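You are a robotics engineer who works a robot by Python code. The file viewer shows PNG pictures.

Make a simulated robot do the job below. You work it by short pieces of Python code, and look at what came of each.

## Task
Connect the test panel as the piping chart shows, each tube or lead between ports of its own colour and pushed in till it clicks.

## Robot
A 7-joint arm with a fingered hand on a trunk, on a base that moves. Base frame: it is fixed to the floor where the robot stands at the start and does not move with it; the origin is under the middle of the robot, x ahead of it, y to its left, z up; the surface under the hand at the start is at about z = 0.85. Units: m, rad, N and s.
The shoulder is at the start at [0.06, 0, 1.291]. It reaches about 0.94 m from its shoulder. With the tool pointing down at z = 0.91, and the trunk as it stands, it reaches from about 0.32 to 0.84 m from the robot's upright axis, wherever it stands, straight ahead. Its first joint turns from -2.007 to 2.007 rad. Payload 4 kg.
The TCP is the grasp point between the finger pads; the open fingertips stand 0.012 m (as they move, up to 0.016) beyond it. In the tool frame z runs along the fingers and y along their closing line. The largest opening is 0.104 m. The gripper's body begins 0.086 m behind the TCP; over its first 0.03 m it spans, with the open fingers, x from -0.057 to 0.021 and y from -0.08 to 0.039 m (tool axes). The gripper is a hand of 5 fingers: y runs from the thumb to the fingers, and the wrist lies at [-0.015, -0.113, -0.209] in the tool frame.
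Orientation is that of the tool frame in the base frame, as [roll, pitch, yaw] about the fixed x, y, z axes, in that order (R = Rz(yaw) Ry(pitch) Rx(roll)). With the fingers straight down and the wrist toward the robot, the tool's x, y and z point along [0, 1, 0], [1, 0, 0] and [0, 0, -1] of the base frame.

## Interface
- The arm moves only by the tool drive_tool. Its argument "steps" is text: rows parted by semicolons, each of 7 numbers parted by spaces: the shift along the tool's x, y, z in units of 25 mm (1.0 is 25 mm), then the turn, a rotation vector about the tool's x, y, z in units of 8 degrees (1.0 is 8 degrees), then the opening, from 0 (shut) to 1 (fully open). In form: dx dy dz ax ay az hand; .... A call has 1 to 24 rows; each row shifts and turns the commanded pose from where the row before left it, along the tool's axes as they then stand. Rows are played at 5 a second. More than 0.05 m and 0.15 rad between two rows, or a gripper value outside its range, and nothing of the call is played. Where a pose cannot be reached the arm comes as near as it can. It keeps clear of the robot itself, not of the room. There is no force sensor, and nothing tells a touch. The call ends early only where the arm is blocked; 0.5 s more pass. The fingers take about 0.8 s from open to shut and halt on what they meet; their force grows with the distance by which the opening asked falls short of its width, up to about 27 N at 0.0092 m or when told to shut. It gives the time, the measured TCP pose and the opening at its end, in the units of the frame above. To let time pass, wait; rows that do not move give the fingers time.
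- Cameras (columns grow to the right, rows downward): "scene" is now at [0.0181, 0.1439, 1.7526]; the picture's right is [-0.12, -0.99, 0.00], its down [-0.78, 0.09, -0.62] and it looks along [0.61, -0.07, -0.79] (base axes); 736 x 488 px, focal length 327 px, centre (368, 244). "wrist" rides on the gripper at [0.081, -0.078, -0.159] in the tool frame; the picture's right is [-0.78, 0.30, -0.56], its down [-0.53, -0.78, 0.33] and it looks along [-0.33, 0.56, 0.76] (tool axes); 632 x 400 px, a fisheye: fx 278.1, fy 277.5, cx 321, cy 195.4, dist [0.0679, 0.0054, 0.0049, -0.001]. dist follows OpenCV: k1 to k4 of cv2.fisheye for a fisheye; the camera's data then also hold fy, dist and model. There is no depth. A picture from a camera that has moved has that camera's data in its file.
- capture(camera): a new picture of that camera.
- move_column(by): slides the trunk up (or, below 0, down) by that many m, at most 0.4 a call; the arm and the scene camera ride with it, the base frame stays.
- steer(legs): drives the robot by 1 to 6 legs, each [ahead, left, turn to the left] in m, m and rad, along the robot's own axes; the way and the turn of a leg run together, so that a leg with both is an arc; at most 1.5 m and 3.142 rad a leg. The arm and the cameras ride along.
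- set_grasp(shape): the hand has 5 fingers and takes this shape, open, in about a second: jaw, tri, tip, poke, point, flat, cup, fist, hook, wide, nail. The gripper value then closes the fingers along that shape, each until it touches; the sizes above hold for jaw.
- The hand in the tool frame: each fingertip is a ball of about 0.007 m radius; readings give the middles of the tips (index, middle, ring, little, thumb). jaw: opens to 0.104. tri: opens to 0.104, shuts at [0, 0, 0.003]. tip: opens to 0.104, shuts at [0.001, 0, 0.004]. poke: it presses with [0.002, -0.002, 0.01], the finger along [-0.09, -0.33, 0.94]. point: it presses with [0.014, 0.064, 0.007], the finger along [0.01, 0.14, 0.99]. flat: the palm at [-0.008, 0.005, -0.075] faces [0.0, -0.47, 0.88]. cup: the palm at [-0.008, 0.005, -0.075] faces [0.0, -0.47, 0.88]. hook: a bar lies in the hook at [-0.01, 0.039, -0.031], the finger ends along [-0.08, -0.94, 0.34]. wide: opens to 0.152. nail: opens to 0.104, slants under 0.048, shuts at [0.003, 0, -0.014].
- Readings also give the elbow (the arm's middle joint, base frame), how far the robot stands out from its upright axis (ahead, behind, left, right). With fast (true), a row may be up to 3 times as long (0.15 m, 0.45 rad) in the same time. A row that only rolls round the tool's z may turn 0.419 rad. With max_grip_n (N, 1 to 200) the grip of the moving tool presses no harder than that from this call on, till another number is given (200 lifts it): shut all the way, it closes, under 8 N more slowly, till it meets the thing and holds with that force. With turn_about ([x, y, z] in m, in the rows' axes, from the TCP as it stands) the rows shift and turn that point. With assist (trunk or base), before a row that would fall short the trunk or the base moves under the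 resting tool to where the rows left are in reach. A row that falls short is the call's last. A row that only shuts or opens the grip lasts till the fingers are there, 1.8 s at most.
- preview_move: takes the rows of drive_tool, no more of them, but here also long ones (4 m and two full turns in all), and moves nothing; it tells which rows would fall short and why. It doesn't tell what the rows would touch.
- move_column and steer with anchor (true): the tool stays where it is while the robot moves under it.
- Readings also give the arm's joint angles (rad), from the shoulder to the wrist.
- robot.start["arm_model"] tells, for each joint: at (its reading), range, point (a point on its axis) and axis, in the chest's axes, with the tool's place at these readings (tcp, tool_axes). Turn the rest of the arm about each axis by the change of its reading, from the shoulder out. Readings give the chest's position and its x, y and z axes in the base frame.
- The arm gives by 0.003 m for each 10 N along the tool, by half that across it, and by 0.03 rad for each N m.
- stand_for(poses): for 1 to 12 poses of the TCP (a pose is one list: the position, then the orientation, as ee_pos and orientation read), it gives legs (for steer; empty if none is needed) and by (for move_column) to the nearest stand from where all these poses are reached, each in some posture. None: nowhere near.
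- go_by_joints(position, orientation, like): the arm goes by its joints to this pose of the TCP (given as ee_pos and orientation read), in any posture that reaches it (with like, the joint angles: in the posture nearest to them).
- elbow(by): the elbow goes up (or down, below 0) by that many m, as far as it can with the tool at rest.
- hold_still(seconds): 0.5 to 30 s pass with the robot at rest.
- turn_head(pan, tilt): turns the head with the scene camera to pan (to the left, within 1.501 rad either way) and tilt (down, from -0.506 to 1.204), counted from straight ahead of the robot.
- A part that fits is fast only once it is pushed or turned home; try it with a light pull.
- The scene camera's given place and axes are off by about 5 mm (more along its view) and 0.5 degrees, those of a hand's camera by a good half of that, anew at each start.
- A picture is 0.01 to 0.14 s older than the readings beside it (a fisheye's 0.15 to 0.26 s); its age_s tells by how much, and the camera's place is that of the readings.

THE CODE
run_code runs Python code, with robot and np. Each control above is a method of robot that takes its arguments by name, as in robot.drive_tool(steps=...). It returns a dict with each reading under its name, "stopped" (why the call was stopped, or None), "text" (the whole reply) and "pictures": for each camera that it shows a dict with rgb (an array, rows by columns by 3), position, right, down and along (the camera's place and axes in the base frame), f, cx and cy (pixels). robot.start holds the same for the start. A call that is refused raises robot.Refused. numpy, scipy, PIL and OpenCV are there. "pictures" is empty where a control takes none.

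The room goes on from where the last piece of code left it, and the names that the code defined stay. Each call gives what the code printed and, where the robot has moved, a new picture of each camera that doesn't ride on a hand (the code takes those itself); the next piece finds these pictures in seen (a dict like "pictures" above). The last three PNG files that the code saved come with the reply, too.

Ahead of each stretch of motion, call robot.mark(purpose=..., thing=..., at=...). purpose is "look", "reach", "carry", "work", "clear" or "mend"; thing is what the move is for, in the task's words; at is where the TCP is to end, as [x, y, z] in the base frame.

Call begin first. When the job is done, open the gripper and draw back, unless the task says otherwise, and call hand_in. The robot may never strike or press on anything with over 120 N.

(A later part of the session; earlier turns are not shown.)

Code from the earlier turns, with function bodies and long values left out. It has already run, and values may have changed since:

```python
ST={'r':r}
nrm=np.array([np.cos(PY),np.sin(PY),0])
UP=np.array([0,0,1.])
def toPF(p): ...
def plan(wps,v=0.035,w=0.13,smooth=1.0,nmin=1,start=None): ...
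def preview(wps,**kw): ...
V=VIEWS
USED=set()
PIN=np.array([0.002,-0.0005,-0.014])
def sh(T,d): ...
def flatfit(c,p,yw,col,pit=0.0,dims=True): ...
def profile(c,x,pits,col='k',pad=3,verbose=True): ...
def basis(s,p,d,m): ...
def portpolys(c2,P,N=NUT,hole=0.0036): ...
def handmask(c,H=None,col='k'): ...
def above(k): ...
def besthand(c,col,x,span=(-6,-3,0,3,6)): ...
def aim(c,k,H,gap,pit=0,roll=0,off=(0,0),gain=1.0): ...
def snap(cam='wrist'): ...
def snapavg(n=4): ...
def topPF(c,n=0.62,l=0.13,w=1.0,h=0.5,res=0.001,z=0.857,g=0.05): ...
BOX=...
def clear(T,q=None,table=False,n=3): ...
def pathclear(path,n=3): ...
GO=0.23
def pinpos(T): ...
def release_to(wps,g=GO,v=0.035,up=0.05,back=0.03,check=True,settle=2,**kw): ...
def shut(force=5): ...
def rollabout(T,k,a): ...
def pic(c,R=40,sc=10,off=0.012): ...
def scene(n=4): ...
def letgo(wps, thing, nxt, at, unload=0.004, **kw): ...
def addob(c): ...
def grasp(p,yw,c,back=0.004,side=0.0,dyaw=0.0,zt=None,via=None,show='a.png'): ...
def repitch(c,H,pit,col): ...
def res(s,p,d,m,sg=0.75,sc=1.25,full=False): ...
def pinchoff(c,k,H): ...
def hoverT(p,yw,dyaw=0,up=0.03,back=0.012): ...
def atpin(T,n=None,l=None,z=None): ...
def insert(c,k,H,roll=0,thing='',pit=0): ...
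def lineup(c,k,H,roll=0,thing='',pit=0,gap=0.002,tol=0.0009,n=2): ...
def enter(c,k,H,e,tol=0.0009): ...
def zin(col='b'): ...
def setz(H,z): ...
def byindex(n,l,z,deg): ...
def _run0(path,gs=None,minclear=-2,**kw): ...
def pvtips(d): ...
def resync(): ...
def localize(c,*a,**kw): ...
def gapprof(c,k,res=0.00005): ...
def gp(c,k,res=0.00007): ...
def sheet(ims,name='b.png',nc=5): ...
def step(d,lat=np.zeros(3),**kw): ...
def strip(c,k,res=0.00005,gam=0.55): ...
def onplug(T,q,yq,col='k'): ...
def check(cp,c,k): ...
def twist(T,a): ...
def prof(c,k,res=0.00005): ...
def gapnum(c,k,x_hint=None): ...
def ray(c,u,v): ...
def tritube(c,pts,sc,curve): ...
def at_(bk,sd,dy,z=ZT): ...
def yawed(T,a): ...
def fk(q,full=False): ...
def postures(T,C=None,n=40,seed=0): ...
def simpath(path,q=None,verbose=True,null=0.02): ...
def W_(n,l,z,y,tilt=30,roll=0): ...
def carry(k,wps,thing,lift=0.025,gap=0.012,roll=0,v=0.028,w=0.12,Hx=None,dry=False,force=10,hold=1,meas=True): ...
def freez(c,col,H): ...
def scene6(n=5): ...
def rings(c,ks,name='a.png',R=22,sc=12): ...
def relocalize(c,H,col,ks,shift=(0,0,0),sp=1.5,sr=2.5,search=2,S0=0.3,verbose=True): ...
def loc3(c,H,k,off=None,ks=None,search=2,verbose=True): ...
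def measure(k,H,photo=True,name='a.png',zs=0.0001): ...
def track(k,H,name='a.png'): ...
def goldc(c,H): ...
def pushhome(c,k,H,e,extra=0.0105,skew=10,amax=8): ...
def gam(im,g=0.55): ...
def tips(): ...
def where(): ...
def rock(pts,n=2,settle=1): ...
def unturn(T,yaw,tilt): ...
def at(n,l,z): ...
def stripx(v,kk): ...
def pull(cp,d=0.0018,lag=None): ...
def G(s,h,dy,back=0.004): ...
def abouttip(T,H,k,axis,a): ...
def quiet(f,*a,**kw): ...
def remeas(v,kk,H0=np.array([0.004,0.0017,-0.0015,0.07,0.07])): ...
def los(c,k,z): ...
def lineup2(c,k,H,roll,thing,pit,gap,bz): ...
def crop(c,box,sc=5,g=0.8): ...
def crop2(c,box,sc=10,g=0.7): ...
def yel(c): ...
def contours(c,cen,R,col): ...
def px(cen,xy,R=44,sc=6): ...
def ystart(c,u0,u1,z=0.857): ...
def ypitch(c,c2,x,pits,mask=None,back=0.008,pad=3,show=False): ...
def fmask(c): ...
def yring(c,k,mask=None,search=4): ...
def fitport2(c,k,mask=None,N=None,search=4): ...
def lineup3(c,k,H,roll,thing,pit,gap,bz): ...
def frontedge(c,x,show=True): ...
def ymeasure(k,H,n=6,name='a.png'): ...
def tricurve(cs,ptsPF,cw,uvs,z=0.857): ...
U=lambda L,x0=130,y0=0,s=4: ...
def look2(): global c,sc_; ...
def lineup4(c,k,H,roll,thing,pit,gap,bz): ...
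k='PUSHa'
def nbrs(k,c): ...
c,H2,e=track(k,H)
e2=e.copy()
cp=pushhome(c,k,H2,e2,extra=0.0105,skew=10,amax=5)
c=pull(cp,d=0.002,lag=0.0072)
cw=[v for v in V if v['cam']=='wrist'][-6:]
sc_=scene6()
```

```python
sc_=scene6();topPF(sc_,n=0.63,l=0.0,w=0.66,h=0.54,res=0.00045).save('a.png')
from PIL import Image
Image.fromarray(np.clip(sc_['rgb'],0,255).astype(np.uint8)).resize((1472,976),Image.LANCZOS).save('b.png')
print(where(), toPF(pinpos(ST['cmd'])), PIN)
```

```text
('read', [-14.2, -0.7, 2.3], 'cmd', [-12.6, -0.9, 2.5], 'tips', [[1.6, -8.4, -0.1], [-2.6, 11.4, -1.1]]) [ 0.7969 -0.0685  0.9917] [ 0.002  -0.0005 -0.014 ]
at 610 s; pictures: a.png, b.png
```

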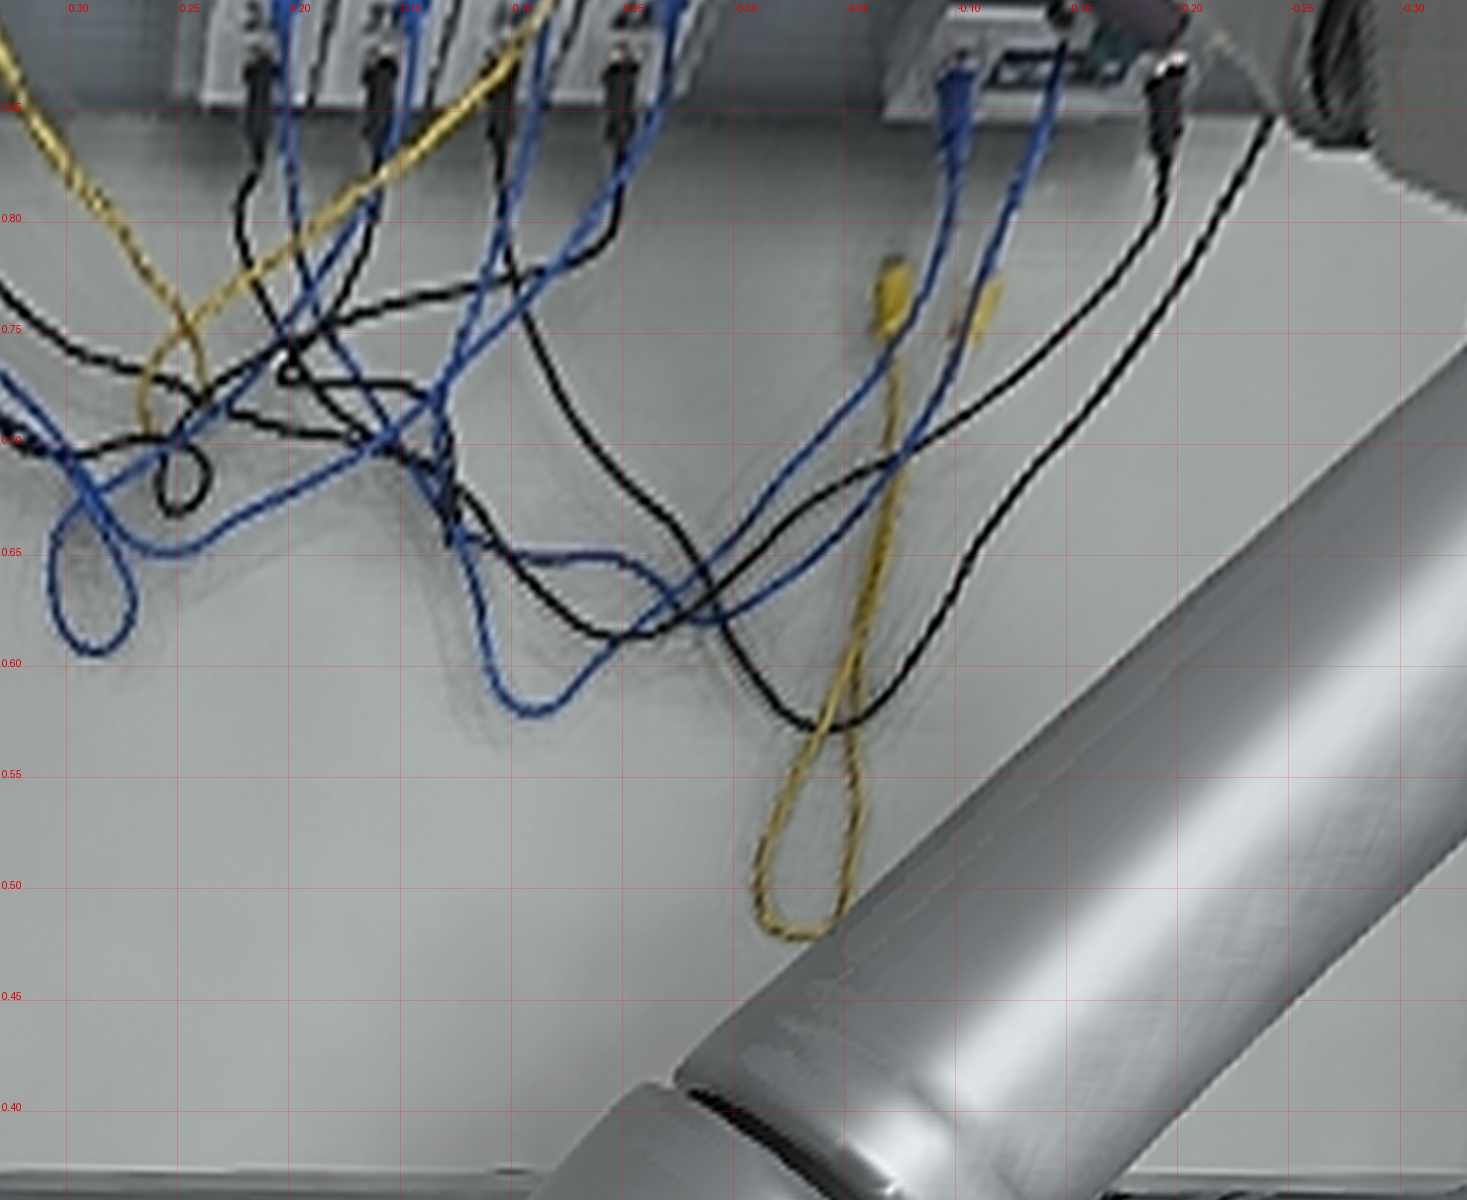

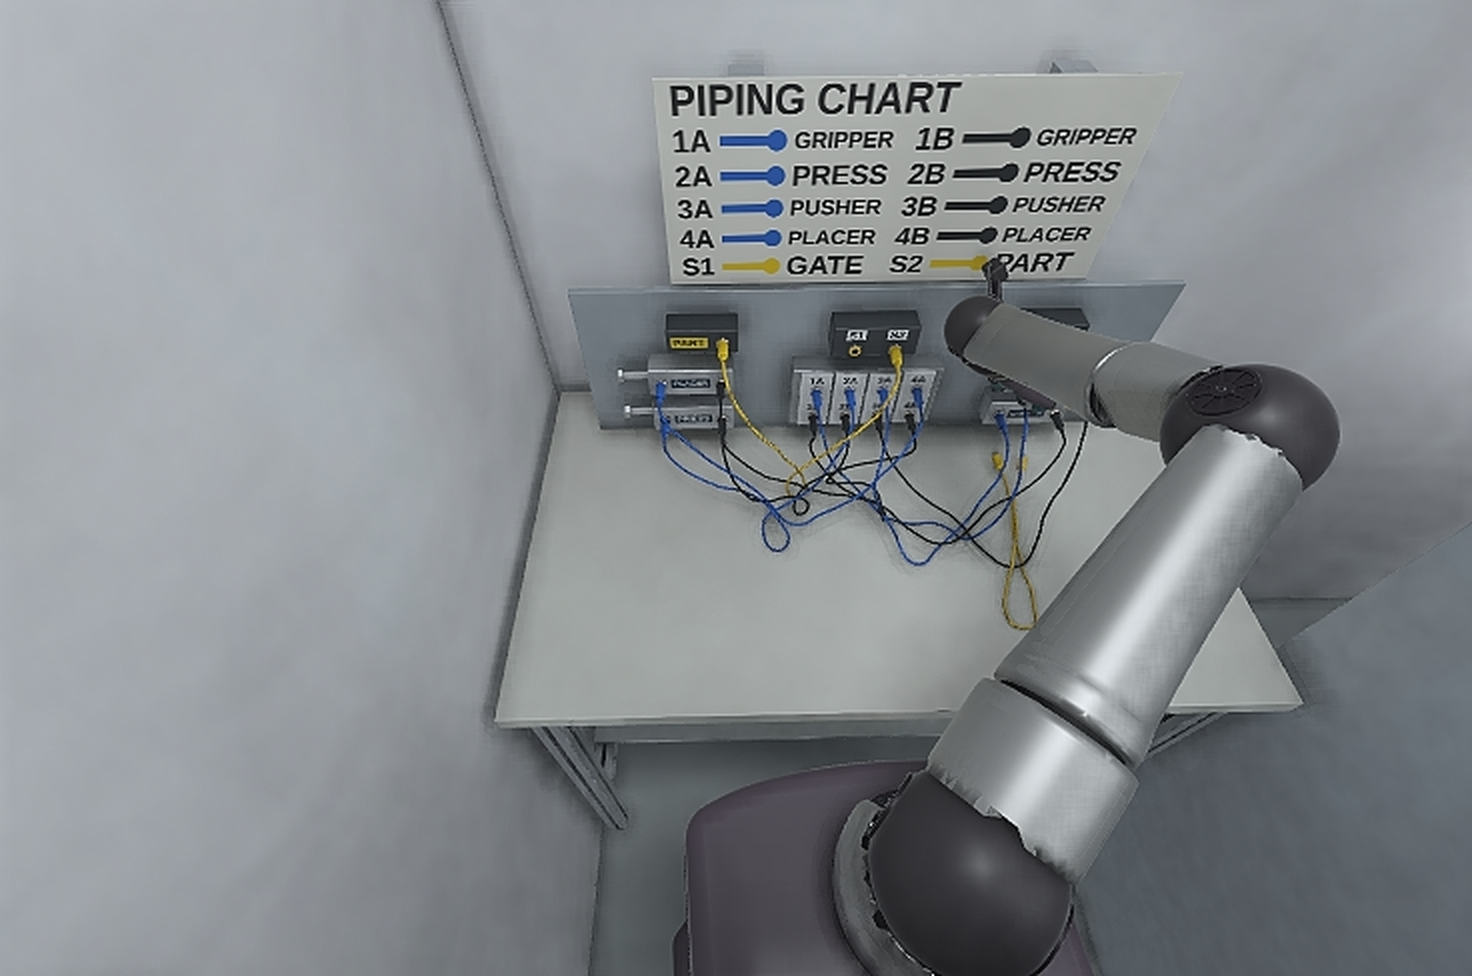

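```python
Wp=[W_(0.66,-0.065,1.02,-8,24),W_(0.56,-0.058,0.97,-4,16),W_(0.523,-0.0555,0.885,0,13)]
print(preview([sh(ST['cmd'],-0.04*nrm+0.02*UP)]+Wp))
qs=simpath(plan([sh(ST['cmd'],-0.04*nrm+0.02*UP)]+Wp))
D=[W_(0.523,-0.0555,0.857,0,13),W_(0.49,-0.055,0.92,-3,13),W_(0.40,-0.04,0.99,-20,13),W_(0.385,0.05,1.01,-45,13),W_(0.41,0.18,0.99,-68,13),W_(0.435,0.32,0.92,-80,13),W_(0.44,0.42,0.87,-85,13)]
print('drag');qs2=simpath(plan(D,start=Wp[-1]),q=qs[-1])
print(robot.start['arm_model'])
```

```text
every row is in reach
fingertips at the last pose, as now bent (base frame): [[0.517, -0.109, 0.884], [0.496, -0.097, 0.927], [0.478, -0.093, 0.929], [0.465, -0.091, 0.932], [0.514, -0.088, 0.885]]
[ 0.784 -0.068  0.998] [ 0.77  1.11  0.73  1.28  1.47 -1.05 -0.64] dq 0.17 err 0.0000 [(18, 'plugPUSHa', 'iDIP')]
[ 0.756 -0.068  1.008] [ 0.75  0.99  0.59  1.4   1.57 -0.96 -0.59] dq 0.14 err 0.0000 [(31, 'plugPUSHa', 'tIP')]
[ 0.725 -0.067  1.014] [ 0.71  0.88  0.47  1.52  1.63 -0.86 -0.55] dq 0.13 err 0.0000 [(55, 'plugPUSHa', 'tIP')]
[ 0.693 -0.066  1.017] [ 0.67  0.79  0.35  1.64  1.67 -0.77 -0.51] dq 0.12 err 0.0000 [(83, 'plugPUSHa', 'tIP')]
[ 0.661 -0.065  1.015] [ 0.62  0.72  0.24  1.75  1.68 -0.68 -0.47] dq 0.11 err 0.0000 [(112, 'plugPUSHa', 'tIP')]
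[ 0.632 -0.063  1.006] [ 0.56  0.68  0.13  1.84  1.67 -0.61 -0.44] dq 0.11 err 0.0000 [(139, 'plugPUSHa', 'tIP')]
[ 0.603 -0.061  0.992] [ 0.5   0.67  0.02  1.92  1.63 -0.54 -0.4 ] dq 0.10 err 0.0000 [(167, 'plugPUSHa', 'tIP')]
[ 0.576 -0.059  0.976] [ 0.43  0.67 -0.08  1.99  1.56 -0.47 -0.33] dq 0.11 err 0.0000 [(184, 'plugS2', 'cam')]
[ 0.555 -0.058  0.954] [ 0.35  0.71 -0.2   2.03  1.43 -0.4  -0.18] dq 0.15 err 0.0000 [(189, 'plugS2', 'cam')]
[ 0.541 -0.057  0.926] [ 0.29  0.79 -0.29  2.05  1.2  -0.35  0.07] dq 0.25 err 0.0000 [(192, 'plugS2', 'cam')]
[ 0.529 -0.056  0.899] [ 0.29  0.87 -0.3   2.06  1.   -0.36  0.28] dq 0.21 err 0.0000 [(197, 'plugS2', 'cam')]
[ 0.523 -0.056  0.885] [ 0.28  0.91 -0.32  2.06  0.89 -0.37  0.39] dq 0.11 err 0.0000 [(201, 'plugS2', 'cam')]
drag
[ 0.523 -0.055  0.87 ] [ 0.27  0.97 -0.33  2.05  0.84 -0.38  0.47] dq 0.08 err 0.0000 [(197, 'plug4A', 'cam')]
[ 0.513 -0.055  0.878] [ 0.24  0.94 -0.36  2.08  0.81 -0.36  0.52] dq 0.05 err 0.0000 [(208, 'plug4A', 'cam')]
[ 0.498 -0.055  0.902] [ 0.19  0.88 -0.43  2.14  0.81 -0.32  0.54] dq 0.07 err 0.0000 [(222, 'plugS2', 'cam')]
[ 0.477 -0.053  0.928] [ 0.11  0.81 -0.54  2.21  0.85 -0.26  0.54] dq 0.10 err 0.0000 [(241, 'plugS2', 'cam')]
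[ 0.452 -0.049  0.95 ] [-0.02  0.77 -0.68  2.28  0.94 -0.18  0.53] dq 0.14 err 0.0000 [(263, 'plugS2', 'cam')]
[ 0.426 -0.044  0.97 ] [-0.2   0.77 -0.88  2.34  1.02 -0.07  0.54] dq 0.20 err 0.0000 [(287, 'plugS2', 'cam')]
[ 0.406 -0.033  0.986] [-0.42  0.87 -1.12  2.39  1.05  0.12  0.65] dq 0.24 err 0.0000 [(226, 'wall', 'elbow')]
[ 0.395 -0.013  0.996] [-0.62  1.01 -1.28  2.41  0.96  0.34  0.9 ] dq 0.26 err 0.0000 [(164, 'wall', 'elbow')]
[0.391 0.013 1.002] [-0.77  1.1  -1.36  2.4   0.83  0.53  1.2 ] dq 0.30 err 0.0000 [(121, 'wall', 'elbow')]
[0.388 0.04  1.006] [-0.87  1.13 -1.39  2.38  0.72  0.69  1.46] dq 0.26 err 0.0000 [(97, 'wall', 'elbow')]
[0.389 0.069 1.006] [-0.96  1.14 -1.38  2.34  0.63  0.83  1.7 ] dq 0.24 err 0.0000 [(82, 'wall', 'elbow')]
[0.395 0.102 1.002] [-1.01  1.12 -1.34  2.29  0.58  0.95  1.92] dq 0.22 err 0.0000 [(76, 'wall', 'elbow')]
[0.401 0.135 0.997] [-1.04  1.08 -1.27  2.23  0.54  1.05  2.14] dq 0.21 err 0.0000 [(77, 'wall', 'elbow')]
[0.407 0.167 0.991] [-1.05  1.04 -1.2   2.17  0.52  1.14  2.33] dq 0.20 err 0.0000 [(82, 'wall', 'elbow')]
[0.413 0.198 0.98 ] [-1.04  1.   -1.09  2.11  0.5   1.18  2.51] dq 0.18 err 0.0000 [(90, 'wall', 'elbow')]
[0.419 0.229 0.966] [-1.    0.98 -0.97  2.05  0.5   1.2   2.67] dq 0.16 err 0.0000 [(99, 'wall', 'elbow')]
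[0.424 0.258 0.951] [-0.96  0.96 -0.85  1.99  0.49  1.21  2.81] dq 0.15 err 0.0000 [(108, 'wall', 'elbow')]
[0.429 0.288 0.936] [-0.91  0.96 -0.73  1.92  0.48  1.22  2.95] dq 0.14 err 0.0000 [(115, 'wall', 'elbow')]
[0.434 0.318 0.921] [-0.95  1.03 -0.73  1.84  0.57  1.27  2.99] dq 0.09 err 0.0002 [(98, 'wall', 'elbow')]
[0.436 0.348 0.906] [-1.03  1.14 -0.8   1.77  0.71  1.35  2.99] dq 0.14 err 0.0006 [(71, 'wall', 'elbow')]
[0.438 0.379 0.891] [-1.12  1.26 -0.88  1.7   0.85  1.45  2.99] dq 0.15 err 0.0018 [(46, 'wall', 'elbow')]
[0.439 0.406 0.877] [-1.19  1.38 -0.98  1.62  1.01  1.57  2.99] dq 0.15 err 0.0049 [(27, 'wall', 'elbow')]
[0.44 0.42 0.87] [-1.23  1.45 -1.04  1.58  1.09  1.63  2.99] dq 0.08 err 0.0079 [(20, 'wall', 'elbow')]
{'at': [0.82467, 0.06772, 0.01676, 1.96524, 0.68626, 0.75451, -1.23447], 'range': [[-1.95477, 1.95477], [-0.31416, 2.70526], [-2.56563, 2.56563], [0.03491, 2.6529], [-2.86234, 2.86234], [-2.00713, 2.00713], [-3.00197, 3.00197]], 'point': [[0.0592, -0.0001, -0.0998], [0.0592, -0.0001, 0.0002], [0.0639, -0.0053, 0.1049], [0.075, -0.0175, 0.3494], [0.1444, -0.0899, 0.2995], [0.2918, -0.2438, 0.1934], [0.3339, -0.2438, 0.1375]], 'axis': [[0.0006, 0.0001, -1.0], [0.7343, 0.6789, 0.0005], [0.0453, -0.0497, 0.9977], [0.7228, 0.6911, 0.0016], [0.6192, -0.6466, -0.4456], [0.7536, 0.33, 0.5685], [0.6023, 0.0, -0.7983]], 'slides': [False, False, False, False, False, False, False], 'tcp': [0.4053, -0.2288, -0.0157], 'tool_axes': [[0.0, 1.0, 0.0], [1.0, 0.0, 0.0006], [0.0006, 0.0, -1.0]]}
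at 610 s; pictures: scene
```

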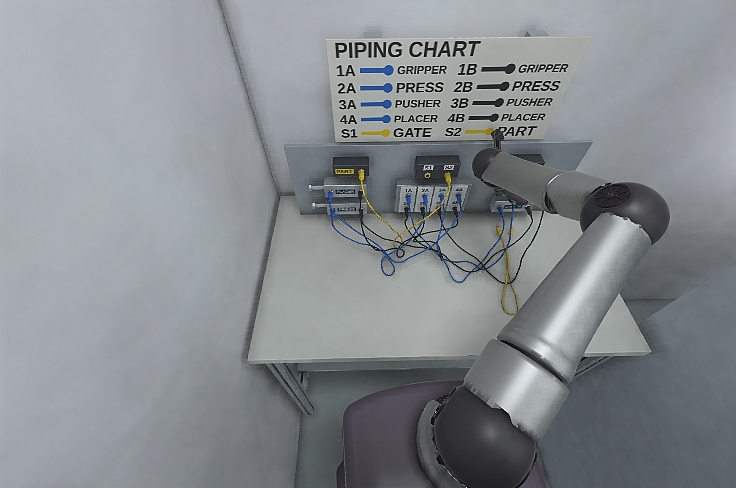

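```python
print(BOX.get('wall'),[ (k_,np.round(v_,3).tolist()) for k_,v_ in BOX.items() if 'wall' in k_])
for name,D in {'a':[W_(0.523,-0.0555,0.857,0,13),W_(0.49,-0.055,0.92,0,13),W_(0.41,-0.05,0.99,0,10),W_(0.40,0.03,1.02,0,6),W_(0.44,0.16,0.99,0,6),W_(0.46,0.28,0.92,0,10),W_(0.46,0.36,0.87,0,13)],
 'b':[W_(0.523,-0.0555,0.857,0,13),W_(0.49,-0.055,0.92,-5,13),W_(0.40,-0.05,0.99,-15,13),W_(0.39,0.03,1.02,-20,13),W_(0.43,0.16,0.99,-25,13),W_(0.45,0.28,0.92,-25,13),W_(0.45,0.36,0.87,-25,13)]}.items():
    print(name);qs2=simpath(plan(D,start=Wp[-1]),q=qs[-1])
```

```text
(-1, 2, 0.64, 2, 0, 3) [('wall', [-1.0, 2.0, 0.64, 2.0, 0.0, 3.0])]
a
[ 0.523 -0.055  0.87 ] [ 0.27  0.97 -0.33  2.05  0.84 -0.38  0.47] dq 0.08 err 0.0000 [(197, 'plug4A', 'cam')]
[ 0.513 -0.055  0.878] [ 0.26  0.94 -0.35  2.08  0.78 -0.37  0.53] dq 0.06 err 0.0000 [(209, 'plug4A', 'cam')]
[ 0.498 -0.055  0.902] [ 0.23  0.86 -0.4   2.15  0.73 -0.35  0.55] dq 0.08 err 0.0000 [(225, 'plugS2', 'cam')]
[ 0.478 -0.054  0.929] [ 0.21  0.77 -0.46  2.23  0.69 -0.32  0.55] dq 0.09 err 0.0000 [(245, 'plugS2', 'cam')]
[ 0.454 -0.053  0.952] [ 0.18  0.68 -0.53  2.3   0.64 -0.29  0.54] dq 0.09 err 0.0000 [(269, 'plugS2', 'cam')]
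[ 0.429 -0.05   0.973] [ 0.12  0.6  -0.62  2.37  0.61 -0.25  0.51] dq 0.09 err 0.0000 [(294, 'plugS2', 'cam')]
[ 0.413 -0.037  0.991] [-0.04  0.54 -0.78  2.43  0.66 -0.19  0.45] dq 0.16 err 0.0000 [(308, 'plugS2', 'cam')]
[ 0.405 -0.01   1.005] [-0.35  0.56 -1.04  2.48  0.77 -0.08  0.42] dq 0.32 err 0.0000 [(277, 'wall', 'elbow')]
[0.403 0.021 1.014] [-0.68  0.67 -1.26  2.51  0.82  0.08  0.49] dq 0.32 err 0.0000 [(207, 'wall', 'elbow')]
[0.407 0.052 1.014] [-0.89  0.79 -1.35  2.52  0.82  0.21  0.62] dq 0.21 err 0.0000 [(151, 'wall', 'elbow')]
[0.417 0.084 1.008] [-1.03  0.89 -1.36  2.51  0.81  0.31  0.79] dq 0.16 err 0.0000 [(113, 'wall', 'elbow')]
[0.426 0.116 1.   ] [-1.15  0.96 -1.34  2.48  0.77  0.39  0.96] dq 0.17 err 0.0000 [(86, 'wall', 'elbow')]
[0.435 0.147 0.992] [-1.24  1.01 -1.3   2.44  0.72  0.46  1.14] dq 0.17 err 0.0000 [(69, 'wall', 'elbow')]
[0.442 0.177 0.979] [-1.3   1.04 -1.24  2.4   0.68  0.5   1.3 ] dq 0.17 err 0.0000 [(60, 'wall', 'elbow')]
[0.448 0.206 0.963] [-1.35  1.06 -1.16  2.36  0.65  0.52  1.47] dq 0.16 err 0.0000 [(54, 'wall', 'elbow')]
[0.452 0.235 0.946] [-1.38  1.08 -1.08  2.31  0.6   0.53  1.63] dq 0.16 err 0.0000 [(49, 'wall', 'elbow')]
[0.457 0.264 0.93 ] [-1.4   1.11 -1.01  2.25  0.56  0.55  1.78] dq 0.15 err 0.0000 [(44, 'wall', 'elbow')]
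[0.459 0.292 0.912] [-1.42  1.14 -0.94  2.18  0.51  0.57  1.93] dq 0.15 err 0.0000 [(40, 'wall', 'elbow')]
[0.46  0.321 0.894] [-1.43  1.16 -0.88  2.11  0.47  0.59  2.07] dq 0.14 err 0.0000 [(35, 'wall', 'elbow')]
[0.46  0.347 0.878] [-1.44  1.19 -0.82  2.04  0.42  0.61  2.19] dq 0.12 err 0.0000 [(32, 'wall', 'elbow')]
[0.46 0.36 0.87] [-1.44  1.2  -0.78  2.01  0.37  0.62  2.27] dq 0.08 err 0.0000 [(31, 'wall', 'elbow')]
b
[ 0.523 -0.055  0.87 ] [ 0.27  0.97 -0.33  2.05  0.84 -0.38  0.47] dq 0.08 err 0.0000 [(197, 'plug4A', 'cam')]
[ 0.513 -0.055  0.878] [ 0.23  0.95 -0.37  2.08  0.83 -0.35  0.52] dq 0.05 err 0.0000 [(207, 'plug4A', 'cam')]
[ 0.498 -0.055  0.903] [ 0.17  0.88 -0.45  2.14  0.85 -0.3   0.53] dq 0.08 err 0.0000 [(221, 'plugS2', 'cam')]
[ 0.477 -0.054  0.929] [ 0.09  0.81 -0.55  2.21  0.88 -0.25  0.53] dq 0.10 err 0.0000 [(241, 'plugS2', 'cam')]
[ 0.451 -0.053  0.951] [ 0.02  0.75 -0.65  2.28  0.89 -0.2   0.53] dq 0.10 err 0.0000 [(266, 'plugS2', 'cam')]
[ 0.424 -0.051  0.971] [-0.07  0.7  -0.78  2.35  0.91 -0.15  0.53] dq 0.13 err 0.0000 [(293, 'plugS2', 'cam')]
[ 0.405 -0.039  0.989] [-0.26  0.69 -0.97  2.41  0.95 -0.06  0.54] dq 0.19 err 0.0000 [(281, 'wall', 'elbow')]
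[ 0.396 -0.015  1.003] [-0.53  0.78 -1.2   2.46  0.98  0.1   0.63] dq 0.27 err 0.0000 [(214, 'wall', 'elbow')]
[0.393 0.017 1.013] [-0.78  0.92 -1.36  2.5   0.93  0.29  0.82] dq 0.25 err 0.0000 [(145, 'wall', 'elbow')]
[0.397 0.049 1.014] [-0.96  1.01 -1.42  2.5   0.86  0.43  1.03] dq 0.21 err 0.0000 [(100, 'wall', 'elbow')]
[0.406 0.081 1.008] [-1.09  1.07 -1.4   2.47  0.79  0.53  1.25] dq 0.22 err 0.0000 [(73, 'wall', 'elbow')]
[0.415 0.113 1.001] [-1.18  1.1  -1.36  2.43  0.72  0.62  1.45] dq 0.21 err 0.0000 [(58, 'wall', 'elbow')]
[0.425 0.144 0.993] [-1.26  1.11 -1.31  2.38  0.65  0.69  1.64] dq 0.19 err 0.0000 [(51, 'wall', 'elbow')]
[0.432 0.175 0.98 ] [-1.3   1.1  -1.24  2.32  0.6   0.74  1.81] dq 0.17 err 0.0000 [(50, 'wall', 'elbow')]
[0.437 0.204 0.964] [-1.32  1.09 -1.15  2.27  0.55  0.76  1.96] dq 0.15 err 0.0000 [(50, 'wall', 'elbow')]
[0.442 0.233 0.947] [-1.32  1.09 -1.05  2.21  0.5   0.78  2.11] dq 0.14 err 0.0000 [(51, 'wall', 'elbow')]
[0.447 0.263 0.93 ] [-1.31  1.09 -0.96  2.14  0.46  0.8   2.24] dq 0.13 err 0.0000 [(51, 'wall', 'elbow')]
[0.449 0.292 0.913] [-1.29  1.1  -0.87  2.06  0.41  0.82  2.37] dq 0.13 err 0.0000 [(51, 'wall', 'elbow')]
[0.45  0.321 0.895] [-1.28  1.11 -0.78  1.99  0.37  0.85  2.48] dq 0.12 err 0.0000 [(50, 'wall', 'elbow')]
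[0.45  0.347 0.878] [-1.26  1.13 -0.71  1.91  0.32  0.87  2.59] dq 0.10 err 0.0000 [(48, 'wall', 'elbow')]
[0.45 0.36 0.87] [-1.23  1.13 -0.65  1.87  0.28  0.88  2.65] dq 0.07 err 0.0000 [(50, 'wall', 'elbow')]
at 610 s; pictures: none, as the robot has not moved
```

```python
S0=W_(0.523,-0.0555,0.857,0,13)
var={'right':[S0,W_(0.49,-0.058,0.93,0,13),W_(0.40,-0.07,1.05,10,13),W_(0.37,-0.10,1.12,25,13),W_(0.39,-0.20,1.03,45,13),W_(0.42,-0.29,0.87,60,13),W_(0.43,-0.28,0.93,60,13),W_(0.48,-0.05,0.93,75,28),W_(0.49,-0.03,0.857,75,30),W_(0.5,-0.04,0.95,60,30),W_(0.62,-0.1,1.08,15,25),W_(0.76,-0.119,1.066,0,30)],
'left':[S0,W_(0.49,-0.058,0.93,0,13),W_(0.42,-0.09,1.05,0,13),W_(0.40,-0.12,1.14,0,13),W_(0.45,0.02,1.03,0,13),W_(0.48,0.17,0.87,-20,13),W_(0.48,0.17,0.93,-20,13),W_(0.48,-0.08,0.93,-80,28),W_(0.48,-0.1,0.857,-80,30),W_(0.5,-0.04,0.95,-60,30),W_(0.62,0.1,1.08,-15,25),W_(0.76,0.176,1.066,0,30)]}
for name,D in var.items():
    print(name);qs2=simpath(plan(D,start=Wp[-1],v=0.05,w=0.2),q=qs[-1])
```

```text
right
[ 0.521 -0.056  0.87 ] [ 0.27  0.97 -0.32  2.05  0.83 -0.38  0.48] dq 0.09 err 0.0000 [(199, 'plug4A', 'cam')]
[ 0.506 -0.057  0.895] [ 0.25  0.89 -0.37  2.12  0.77 -0.36  0.51] dq 0.08 err 0.0000 [(218, 'plugS2', 'cam')]
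[ 0.483 -0.059  0.936] [ 0.25  0.74 -0.44  2.22  0.67 -0.32  0.51] dq 0.14 err 0.0000 [(246, 'plugS2', 'cam')]
[ 0.455 -0.063  0.977] [ 0.27  0.57 -0.5   2.31  0.53 -0.28  0.49] dq 0.17 err 0.0000 [(286, 'plugS2', 'cam')]
[ 0.425 -0.067  1.016] [ 0.32  0.39 -0.56  2.39  0.38 -0.21  0.43] dq 0.19 err 0.0000 [(331, 'plugS2', 'cam')]
[ 0.4   -0.076  1.057] [ 0.47  0.18 -0.54  2.41  0.16 -0.1   0.38] dq 0.22 err 0.0000 [(370, 'plugPUSHa', 'iDIP')]
[ 0.381 -0.092  1.092] [ 1.31  0.06  0.17  2.36  1.    0.09 -0.74] dq 1.12 err 0.0000 [(376, 'wall', 'elbow')]
[ 0.376 -0.12   1.097] [ 1.24  0.13 -0.03  2.26  1.16  0.28 -1.1 ] dq 0.35 err 0.0000 [(390, 'plugPUSHb', 'iPIP')]
[ 0.381 -0.155  1.071] [ 1.19  0.31 -0.17  2.14  1.34  0.42 -1.42] dq 0.33 err 0.0000 [(374, 'plugPUSHb', 'iPIP')]
[ 0.388 -0.189  1.036] [ 1.17  0.5  -0.25  2.    1.43  0.56 -1.6 ] dq 0.19 err 0.0000 [(359, 'plugPUSHb', 'iPIP')]
[ 0.396 -0.218  0.997] [ 1.17  0.67 -0.27  1.87  1.47  0.65 -1.71] dq 0.17 err 0.0000 [(349, 'plugPUSHb', 'iPIP')]
[ 0.404 -0.242  0.955] [ 1.2   0.83 -0.26  1.74  1.49  0.69 -1.78] dq 0.16 err 0.0000 [(345, 'plugPUSHb', 'iPIP')]
[ 0.412 -0.266  0.912] [ 1.25  0.98 -0.21  1.58  1.45  0.72 -1.81] dq 0.15 err 0.0000 [(343, 'plugGRIPb', 'iPIP')]
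[ 0.42  -0.281  0.896] [ 1.28  1.05 -0.17  1.48  1.37  0.72 -1.77] dq 0.10 err 0.0000 [(339, 'plugGRIPb', 'iPIP')]
[ 0.429 -0.275  0.91 ] [ 1.29  1.02 -0.14  1.49  1.3   0.72 -1.73] dq 0.07 err 0.0000 [(328, 'plugGRIPb', 'iPIP')]
[ 0.438 -0.242  0.929] [ 1.28  0.94 -0.1   1.58  1.27  0.72 -1.72] dq 0.09 err 0.0000 [(307, 'plugGRIPb', 'iPIP')]
[ 0.448 -0.195  0.93 ] [ 1.28  0.9  -0.05  1.68  1.28  0.73 -1.76] dq 0.10 err 0.0000 [(283, 'plugGRIPb', 'iPIP')]
[ 0.459 -0.148  0.93 ] [ 1.27  0.88 -0.01  1.78  1.3   0.73 -1.81] dq 0.09 err 0.0000 [(266, 'plugGRIPb', 'iPIP')]
[ 0.469 -0.1    0.93 ] [ 1.25  0.86  0.02  1.86  1.34  0.74 -1.86] dq 0.09 err 0.0000 [(256, 'plugGRIPb', 'iPIP')]
[ 0.478 -0.061  0.918] [ 1.23  0.89  0.05  1.91  1.39  0.74 -1.93] dq 0.07 err 0.0000 [(244, 'plugGRIPa', 'iPIP')]
[ 0.486 -0.039  0.891] [ 1.21  0.96  0.08  1.92  1.48  0.72 -2.02] dq 0.09 err 0.0000 [(235, 'plugGRIPa', 'iPIP')]
[ 0.492 -0.034  0.888] [ 1.18  0.97  0.06  1.95  1.6   0.72 -2.07] dq 0.12 err 0.0000 [(231, 'plugGRIPa', 'iPIP')]
[ 0.5   -0.038  0.925] [ 1.11  0.85  0.    2.03  1.73  0.73 -2.01] dq 0.13 err 0.0000 [(228, 'plugGRIPa', 'iPIP')]
[ 0.517 -0.049  0.965] [ 0.96  0.71 -0.1   2.08  1.88  0.69 -1.89] dq 0.15 err 0.0000 [(215, 'plugPUSHa', 'iPIP')]
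[ 0.545 -0.063  0.999] [ 0.74  0.62 -0.25  2.09  2.03  0.58 -1.72] dq 0.22 err 0.0000 [(198, 'plugPUSHa', 'iPIP')]
[ 0.575 -0.078  1.032] [ 0.49  0.57 -0.42  2.04  2.1   0.42 -1.49] dq 0.25 err 0.0000 [(183, 'plugPUSHb', 'iPIP')]
[ 0.607 -0.092  1.061] [ 0.31  0.56 -0.53  1.95  1.99  0.21 -1.13] dq 0.36 err 0.0000 [(170, 'plugPUSHb', 'iDIP')]
[ 0.647 -0.103  1.074] [ 0.56  0.54 -0.12  1.82  1.79 -0.13 -0.89] dq 0.41 err 0.0000 [(144, 'plugPUSHb', 'iDIP')]
[ 0.694 -0.11   1.073] [ 0.6   0.64  0.02  1.66  1.86 -0.3  -0.88] dq 0.17 err 0.0000 [(108, 'plugPUSHb', 'iDIP')]
[ 0.738 -0.116  1.068] [ 0.6   0.75  0.1   1.5   1.89 -0.43 -0.85] dq 0.16 err 0.0000 [(70, 'GATE', 'iDIP')]
[ 0.76  -0.119  1.066] [ 0.61  0.81  0.15  1.41  1.89 -0.51 -0.84] dq 0.09 err 0.0000 [(49, 'GATE', 'tIP')]
left
[ 0.521 -0.056  0.87 ] [ 0.27  0.97 -0.32  2.05  0.83 -0.38  0.48] dq 0.09 err 0.0000 [(199, 'plug4A', 'cam')]
[ 0.506 -0.057  0.895] [ 0.25  0.89 -0.37  2.12  0.77 -0.35  0.51] dq 0.08 err 0.0000 [(218, 'plugS2', 'cam')]
[ 0.485 -0.062  0.936] [ 0.22  0.75 -0.46  2.2   0.71 -0.3   0.5 ] dq 0.13 err 0.0000 [(244, 'plugS2', 'cam')]
[ 0.462 -0.071  0.978] [ 0.18  0.61 -0.58  2.27  0.66 -0.22  0.46] dq 0.14 err 0.0000 [(279, 'plugS2', 'cam')]
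[ 0.438 -0.082  1.02 ] [ 0.1   0.48 -0.77  2.31  0.62 -0.11  0.39] dq 0.18 err 0.0000 [(318, 'plugS2', 'cam')]
[ 0.419 -0.095  1.063] [-0.09  0.39 -1.07  2.31  0.57  0.03  0.33] dq 0.30 err 0.0000 [(333, 'wall', 'elbow')]
[ 0.408 -0.107  1.105] [-0.31  0.35 -1.39  2.27  0.51  0.18  0.32] dq 0.32 err 0.0000 [(309, 'wall', 'elbow')]
[ 0.408 -0.101  1.12 ] [-0.47  0.37 -1.55  2.27  0.5   0.24  0.33] dq 0.16 err 0.0000 [(290, 'wall', 'elbow')]
[ 0.417 -0.071  1.102] [-0.56  0.43 -1.54  2.33  0.56  0.2   0.38] dq 0.09 err 0.0000 [(269, 'wall', 'elbow')]
[ 0.431 -0.034  1.072] [-0.61  0.5  -1.44  2.39  0.63  0.14  0.47] dq 0.10 err 0.0000 [(248, 'wall', 'elbow')]
[0.443 0.003 1.042] [-0.66  0.6  -1.32  2.43  0.7   0.1   0.59] dq 0.13 err 0.0000 [(221, 'wall', 'elbow')]
[0.453 0.038 1.01 ] [-0.73  0.75 -1.2   2.43  0.8   0.1   0.76] dq 0.16 err 0.0000 [(182, 'wall', 'elbow')]
[0.46  0.072 0.975] [-0.83  0.94 -1.11  2.4   0.88  0.18  0.97] dq 0.22 err 0.0000 [(133, 'wall', 'elbow')]
[0.467 0.105 0.939] [-0.93  1.11 -1.05  2.33  0.89  0.29  1.25] dq 0.27 err 0.0000 [(90, 'wall', 'elbow')]
[0.474 0.138 0.904] [-1.    1.23 -0.98  2.24  0.83  0.4   1.54] dq 0.29 err 0.0000 [(64, 'wall', 'elbow')]
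[0.478 0.162 0.895] [-1.04  1.25 -0.95  2.18  0.73  0.49  1.74] dq 0.20 err 0.0000 [(57, 'wall', 'elbow')]
[0.48  0.16  0.912] [-1.04  1.2  -0.99  2.17  0.62  0.55  1.85] dq 0.11 err 0.0000 [(62, 'wall', 'elbow')]
[0.48  0.13  0.929] [-0.97  1.18 -1.03  2.16  0.55  0.59  1.93] dq 0.08 err 0.0000 [(75, 'wall', 'elbow')]
[0.48  0.086 0.93 ] [-0.83  1.22 -1.04  2.11  0.53  0.64  2.03] dq 0.14 err 0.0000 [(96, 'wall', 'elbow')]
[0.479 0.04  0.93 ] [-0.68  1.25 -1.05  2.03  0.5   0.69  2.13] dq 0.15 err 0.0000 [(125, 'wall', 'elbow')]
[ 0.48  -0.006  0.93 ] [-0.53  1.29 -1.05  1.93  0.48  0.77  2.24] dq 0.15 err 0.0000 [(163, 'wall', 'elbow')]
[ 0.48  -0.05   0.927] [-0.37  1.32 -1.05  1.82  0.45  0.84  2.36] dq 0.15 err 0.0000 [(170, 'plugS2', 'w3')]
[ 0.48  -0.081  0.906] [-0.25  1.37 -1.01  1.72  0.44  0.86  2.46] dq 0.12 err 0.0000 [(165, 'plugS2', 'w3')]
[ 0.482 -0.09   0.883] [-0.22  1.41 -0.97  1.69  0.42  0.81  2.51] dq 0.05 err 0.0000 [(167, 'plug4A', 'w3')]
[ 0.488 -0.077  0.893] [-0.28  1.38 -0.96  1.75  0.39  0.73  2.49] dq 0.08 err 0.0000 [(168, 'plugS2', 'w3')]
[ 0.498 -0.051  0.931] [-0.4   1.28 -1.01  1.87  0.35  0.67  2.4 ] dq 0.12 err 0.0000 [(177, 'plugS2', 'w3')]
[ 0.515 -0.023  0.965] [-0.53  1.2  -1.07  1.94  0.32  0.63  2.3 ] dq 0.12 err 0.0000 [(168, 'wall', 'elbow')]
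[0.54  0.007 0.994] [-0.64  1.13 -1.12  1.97  0.29  0.61  2.19] dq 0.11 err 0.0000 [(147, 'wall', 'elbow')]
[0.566 0.037 1.022] [-0.74  1.06 -1.18  1.98  0.27  0.6   2.07] dq 0.12 err 0.0000 [(132, 'wall', 'elbow')]
[0.592 0.067 1.05 ] [-0.82  0.99 -1.23  1.97  0.25  0.59  1.94] dq 0.13 err 0.0000 [(126, 'wall', 'elbow')]
[0.622 0.096 1.07 ] [-0.86  0.95 -1.24  1.92  0.24  0.59  1.84] dq 0.10 err 0.0000 [(125, 'wall', 'elbow')]
[0.659 0.121 1.076] [-0.86  0.96 -1.22  1.85  0.26  0.58  1.78] dq 0.08 err 0.0000 [(112, 'plugS2', 'tIP')]
[0.702 0.144 1.072] [-0.82  1.   -1.18  1.74  0.28  0.56  1.77] dq 0.10 err 0.0000 [(74, 'plugS2', 'iDIP')]
[0.741 0.165 1.068] [-0.78  1.04 -1.13  1.64  0.29  0.55  1.77] dq 0.10 err 0.0000 [(36, 'plugS2', 'iDIP')]
[0.76  0.176 1.066] [-0.76  1.05 -1.11  1.58  0.29  0.54  1.77] dq 0.05 err 0.0000 [(24, 'plugS2', 'iDIP')]
at 610 s; pictures: none, as the robot has not moved
```

```python
Wp=[W_(0.66,-0.065,1.02,-8,24),W_(0.55,-0.058,0.97,-3,16),W_(0.508,-0.055,0.885,0,13)]
qs=simpath(plan([sh(ST['cmd'],-0.04*nrm+0.02*UP)]+Wp),verbose=False)
S0=W_(0.508,-0.055,0.857,0,13)
for name,D in {'a':[S0,W_(0.495,-0.058,0.90,0,13),W_(0.38,-0.12,0.91,20,13),W_(0.24,-0.235,0.91,35,13),W_(0.33,-0.30,0.91,50,13),W_(0.42,-0.295,0.87,60,13),W_(0.43,-0.28,0.93,60,13),W_(0.48,-0.09,0.93,45,28),W_(0.495,-0.075,0.857,45,30),W_(0.5,-0.075,0.93,40,30),W_(0.62,-0.11,1.06,10,28),W_(0.76,-0.119,1.066,0,30)]}.items():
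    print(name);qs2=simpath(plan(D,start=Wp[-1],v=0.04,w=0.2),q=qs[-1])
```

```text
a
[ 0.508 -0.055  0.87 ] [ 0.29  0.96 -0.31  2.09  0.76 -0.41  0.54] dq 0.08 err 0.0000 [(212, 'plug4A', 'cam')]
[ 0.498 -0.058  0.882] [ 0.3   0.92 -0.34  2.13  0.68 -0.4   0.58] dq 0.07 err 0.0000 [(226, 'plug4A', 'cam')]
[ 0.475 -0.069  0.899] [ 0.39  0.85 -0.33  2.2   0.49 -0.44  0.63] dq 0.20 err 0.0000 [(255, 'plugS2', 'cam')]
[ 0.443 -0.086  0.905] [ 0.58  0.81 -0.29  2.25  0.18 -0.52  0.67] dq 0.30 err 0.0000 [(296, 'plugPUSHa', 'cam')]
[ 0.408 -0.105  0.907] [ 0.77  0.8  -0.28  2.28 -0.13 -0.6   0.71] dq 0.32 err 0.0000 [(336, 'plugPUSHa', 'cam')]
[ 0.375 -0.126  0.909] [ 0.94  0.8  -0.3   2.27 -0.43 -0.64  0.75] dq 0.29 err 0.0000 [(374, 'plugPUSHa', 'cam')]
[ 0.344 -0.15   0.91 ] [ 1.07  0.81 -0.33  2.22 -0.68 -0.68  0.81] dq 0.26 err 0.0000 [(408, 'plugGRIPb', 'iPIP')]
[ 0.313 -0.175  0.91 ] [ 1.16  0.84 -0.39  2.15 -0.91 -0.73  0.9 ] dq 0.23 err 0.0000 [(438, 'plugGRIPb', 'iPIP')]
[ 0.283 -0.2    0.91 ] [ 1.22  0.88 -0.46  2.06 -1.11 -0.8   0.99] dq 0.19 err 0.0000 [(469, 'plugGRIPb', 'iPIP')]
[ 0.26  -0.224  0.91 ] [ 1.24  0.94 -0.54  1.96 -1.25 -0.89  1.06] dq 0.14 err 0.0000 [(494, 'plugGRIPb', 'iPIP')]
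[ 0.263 -0.248  0.91 ] [ 1.23  0.99 -0.59  1.85 -1.33 -0.95  1.14] dq 0.11 err 0.0000 [(493, 'plugGRIPb', 'iPIP')]
[ 0.291 -0.272  0.91 ] [ 1.18  1.04 -0.61  1.73 -1.39 -0.98  1.22] dq 0.12 err 0.0000 [(469, 'plugGRIPb', 'iPIP')]
[ 0.323 -0.29   0.907] [ 1.14  1.09 -0.62  1.61 -1.43 -1.01  1.29] dq 0.12 err 0.0000 [(440, 'plugGRIPb', 'iPIP')]
[ 0.358 -0.298  0.897] [ 1.1   1.15 -0.62  1.52 -1.44 -1.02  1.32] dq 0.09 err 0.0000 [(407, 'plugGRIPb', 'iPIP')]
[ 0.393 -0.296  0.884] [ 1.05  1.19 -0.61  1.45 -1.44 -1.01  1.34] dq 0.07 err 0.0000 [(372, 'plugGRIPb', 'iPIP')]
[ 0.417 -0.291  0.889] [ 1.01  1.19 -0.61  1.43 -1.46 -1.01  1.36] dq 0.04 err 0.0000 [(346, 'plugGRIPb', 'iPIP')]
[ 0.428 -0.279  0.912] [ 0.97  1.13 -0.63  1.48 -1.47 -1.02  1.39] dq 0.06 err 0.0000 [(331, 'plugGRIPb', 'iPIP')]
[ 0.437 -0.253  0.928] [ 0.92  1.07 -0.64  1.59 -1.45 -1.01  1.4 ] dq 0.10 err 0.0000 [(316, 'plugGRIPb', 'iPIP')]
[ 0.447 -0.217  0.93 ] [ 0.88  1.01 -0.61  1.71 -1.39 -0.99  1.37] dq 0.12 err 0.0000 [(298, 'plugGRIPb', 'iPIP')]
[ 0.456 -0.18   0.93 ] [ 0.84  0.96 -0.56  1.83 -1.31 -0.96  1.34] dq 0.12 err 0.0000 [(282, 'plugGRIPb', 'iPIP')]
[ 0.466 -0.142  0.93 ] [ 0.81  0.92 -0.51  1.94 -1.22 -0.93  1.31] dq 0.11 err 0.0000 [(270, 'plugGRIPb', 'iPIP')]
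[ 0.476 -0.108  0.925] [ 0.8   0.9  -0.45  2.03 -1.11 -0.91  1.25] dq 0.11 err 0.0000 [(262, 'plugGRIPb', 'iPIP')]
[ 0.485 -0.087  0.905] [ 0.8   0.94 -0.38  2.05 -1.   -0.91  1.18] dq 0.11 err 0.0000 [(254, 'plugGRIPb', 'iPIP')]
[ 0.492 -0.079  0.88 ] [ 0.83  1.01 -0.32  2.03 -0.92 -0.92  1.11] dq 0.08 err 0.0000 [(249, 'plugGRIPb', 'iPIP')]
[ 0.497 -0.075  0.887] [ 0.83  0.98 -0.29  2.05 -0.89 -0.89  1.11] dq 0.03 err 0.0000 [(245, 'plugGRIPb', 'iPIP')]
[ 0.504 -0.077  0.921] [ 0.81  0.87 -0.28  2.1  -0.87 -0.81  1.16] dq 0.11 err 0.0000 [(241, 'plugGRIPb', 'iPIP')]
[ 0.522 -0.081  0.953] [ 0.77  0.76 -0.26  2.12 -0.81 -0.68  1.22] dq 0.13 err 0.0000 [(226, 'plugPUSHb', 'iPIP')]
[ 0.547 -0.089  0.981] [ 0.71  0.67 -0.23  2.1  -0.68 -0.52  1.25] dq 0.17 err 0.0000 [(205, 'plugPUSHb', 'iPIP')]
[ 0.573 -0.096  1.01 ] [ 0.65  0.61 -0.21  2.05 -0.5  -0.35  1.23] dq 0.18 err 0.0000 [(186, 'plugPUSHb', 'iPIP')]
[ 0.6   -0.104  1.037] [ 0.53  0.57 -0.26  1.98 -0.25 -0.19  1.13] dq 0.25 err 0.0000 [(170, 'plugPUSHb', 'iDIP')]
[ 0.631 -0.11   1.055] [ 0.36  0.6  -0.4   1.88 -0.01 -0.06  1.05] dq 0.24 err 0.0000 [(149, 'plugPUSHb', 'iDIP')]
[ 0.668 -0.113  1.062] [ 0.22  0.68 -0.53  1.75  0.17  0.03  1.03] dq 0.18 err 0.0000 [(122, 'plugPUSHb', 'iDIP')]
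[ 0.707 -0.116  1.064] [ 0.12  0.79 -0.64  1.62  0.3   0.13  1.05] dq 0.14 err 0.0000 [(94, 'plugPUSHb', 'iDIP')]
[ 0.742 -0.118  1.065] [ 0.06  0.9  -0.74  1.48  0.37  0.23  1.11] dq 0.14 err 0.0000 [(66, 'GATE', 'iDIP')]
[ 0.76  -0.119  1.066] [ 0.04  0.95 -0.78  1.41  0.4   0.28  1.15] dq 0.07 err 0.0000 [(49, 'GATE', 'tIP')]
at 610 s; pictures: none, as the robot has not moved
```

```python
Wp=[W_(0.66,-0.065,1.02,-8,24),W_(0.55,-0.058,0.97,-3,16),W_(0.508,-0.0535,0.882,0,13)]
r=letgo(Wp,'blue tube 3A-PUSHER','yellow lead S1-GATE',W_(0.508,-0.0535,0.857,0,13)[:3,3],up=0.02,back=0.04,unload=0.002,w=0.14,v=0.038,g=GO)
c=snapavg(4);crop2(c,(0,0,632,400),2,0.8).save('a.png')
sc_=scene6();topPF(sc_,n=0.63,l=0.0,w=0.66,h=0.54,res=0.00055).save('b.png')
```

```text
clear [(20, 'PUSH', 'tIP', 0), (20, 'plugPUSHa', 'iDIP', 0), (27, 'GATE', 'tMCP', 0)] 11
t 611.2 tcp [ 0.7926 -0.1376  0.9779] err mm [-1.5  0.5 -0.3] deg [ 0.07 -0.02  0.02] open 0.0218 q [ 0.82  1.22  0.9   1.21  1.34 -1.15 -0.68] stopped None
t 613.9 tcp [ 0.5031 -0.0951  0.8672] err mm [ 0.4  2.2 -0.7] deg [-0.2   0.01 -0.01] open 0.0232 q [ 1.24  1.11  0.73  2.11  0.92 -1.08 -0.3 ] stopped None
at 614 s; pictures: scene, a.png, b.png
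```

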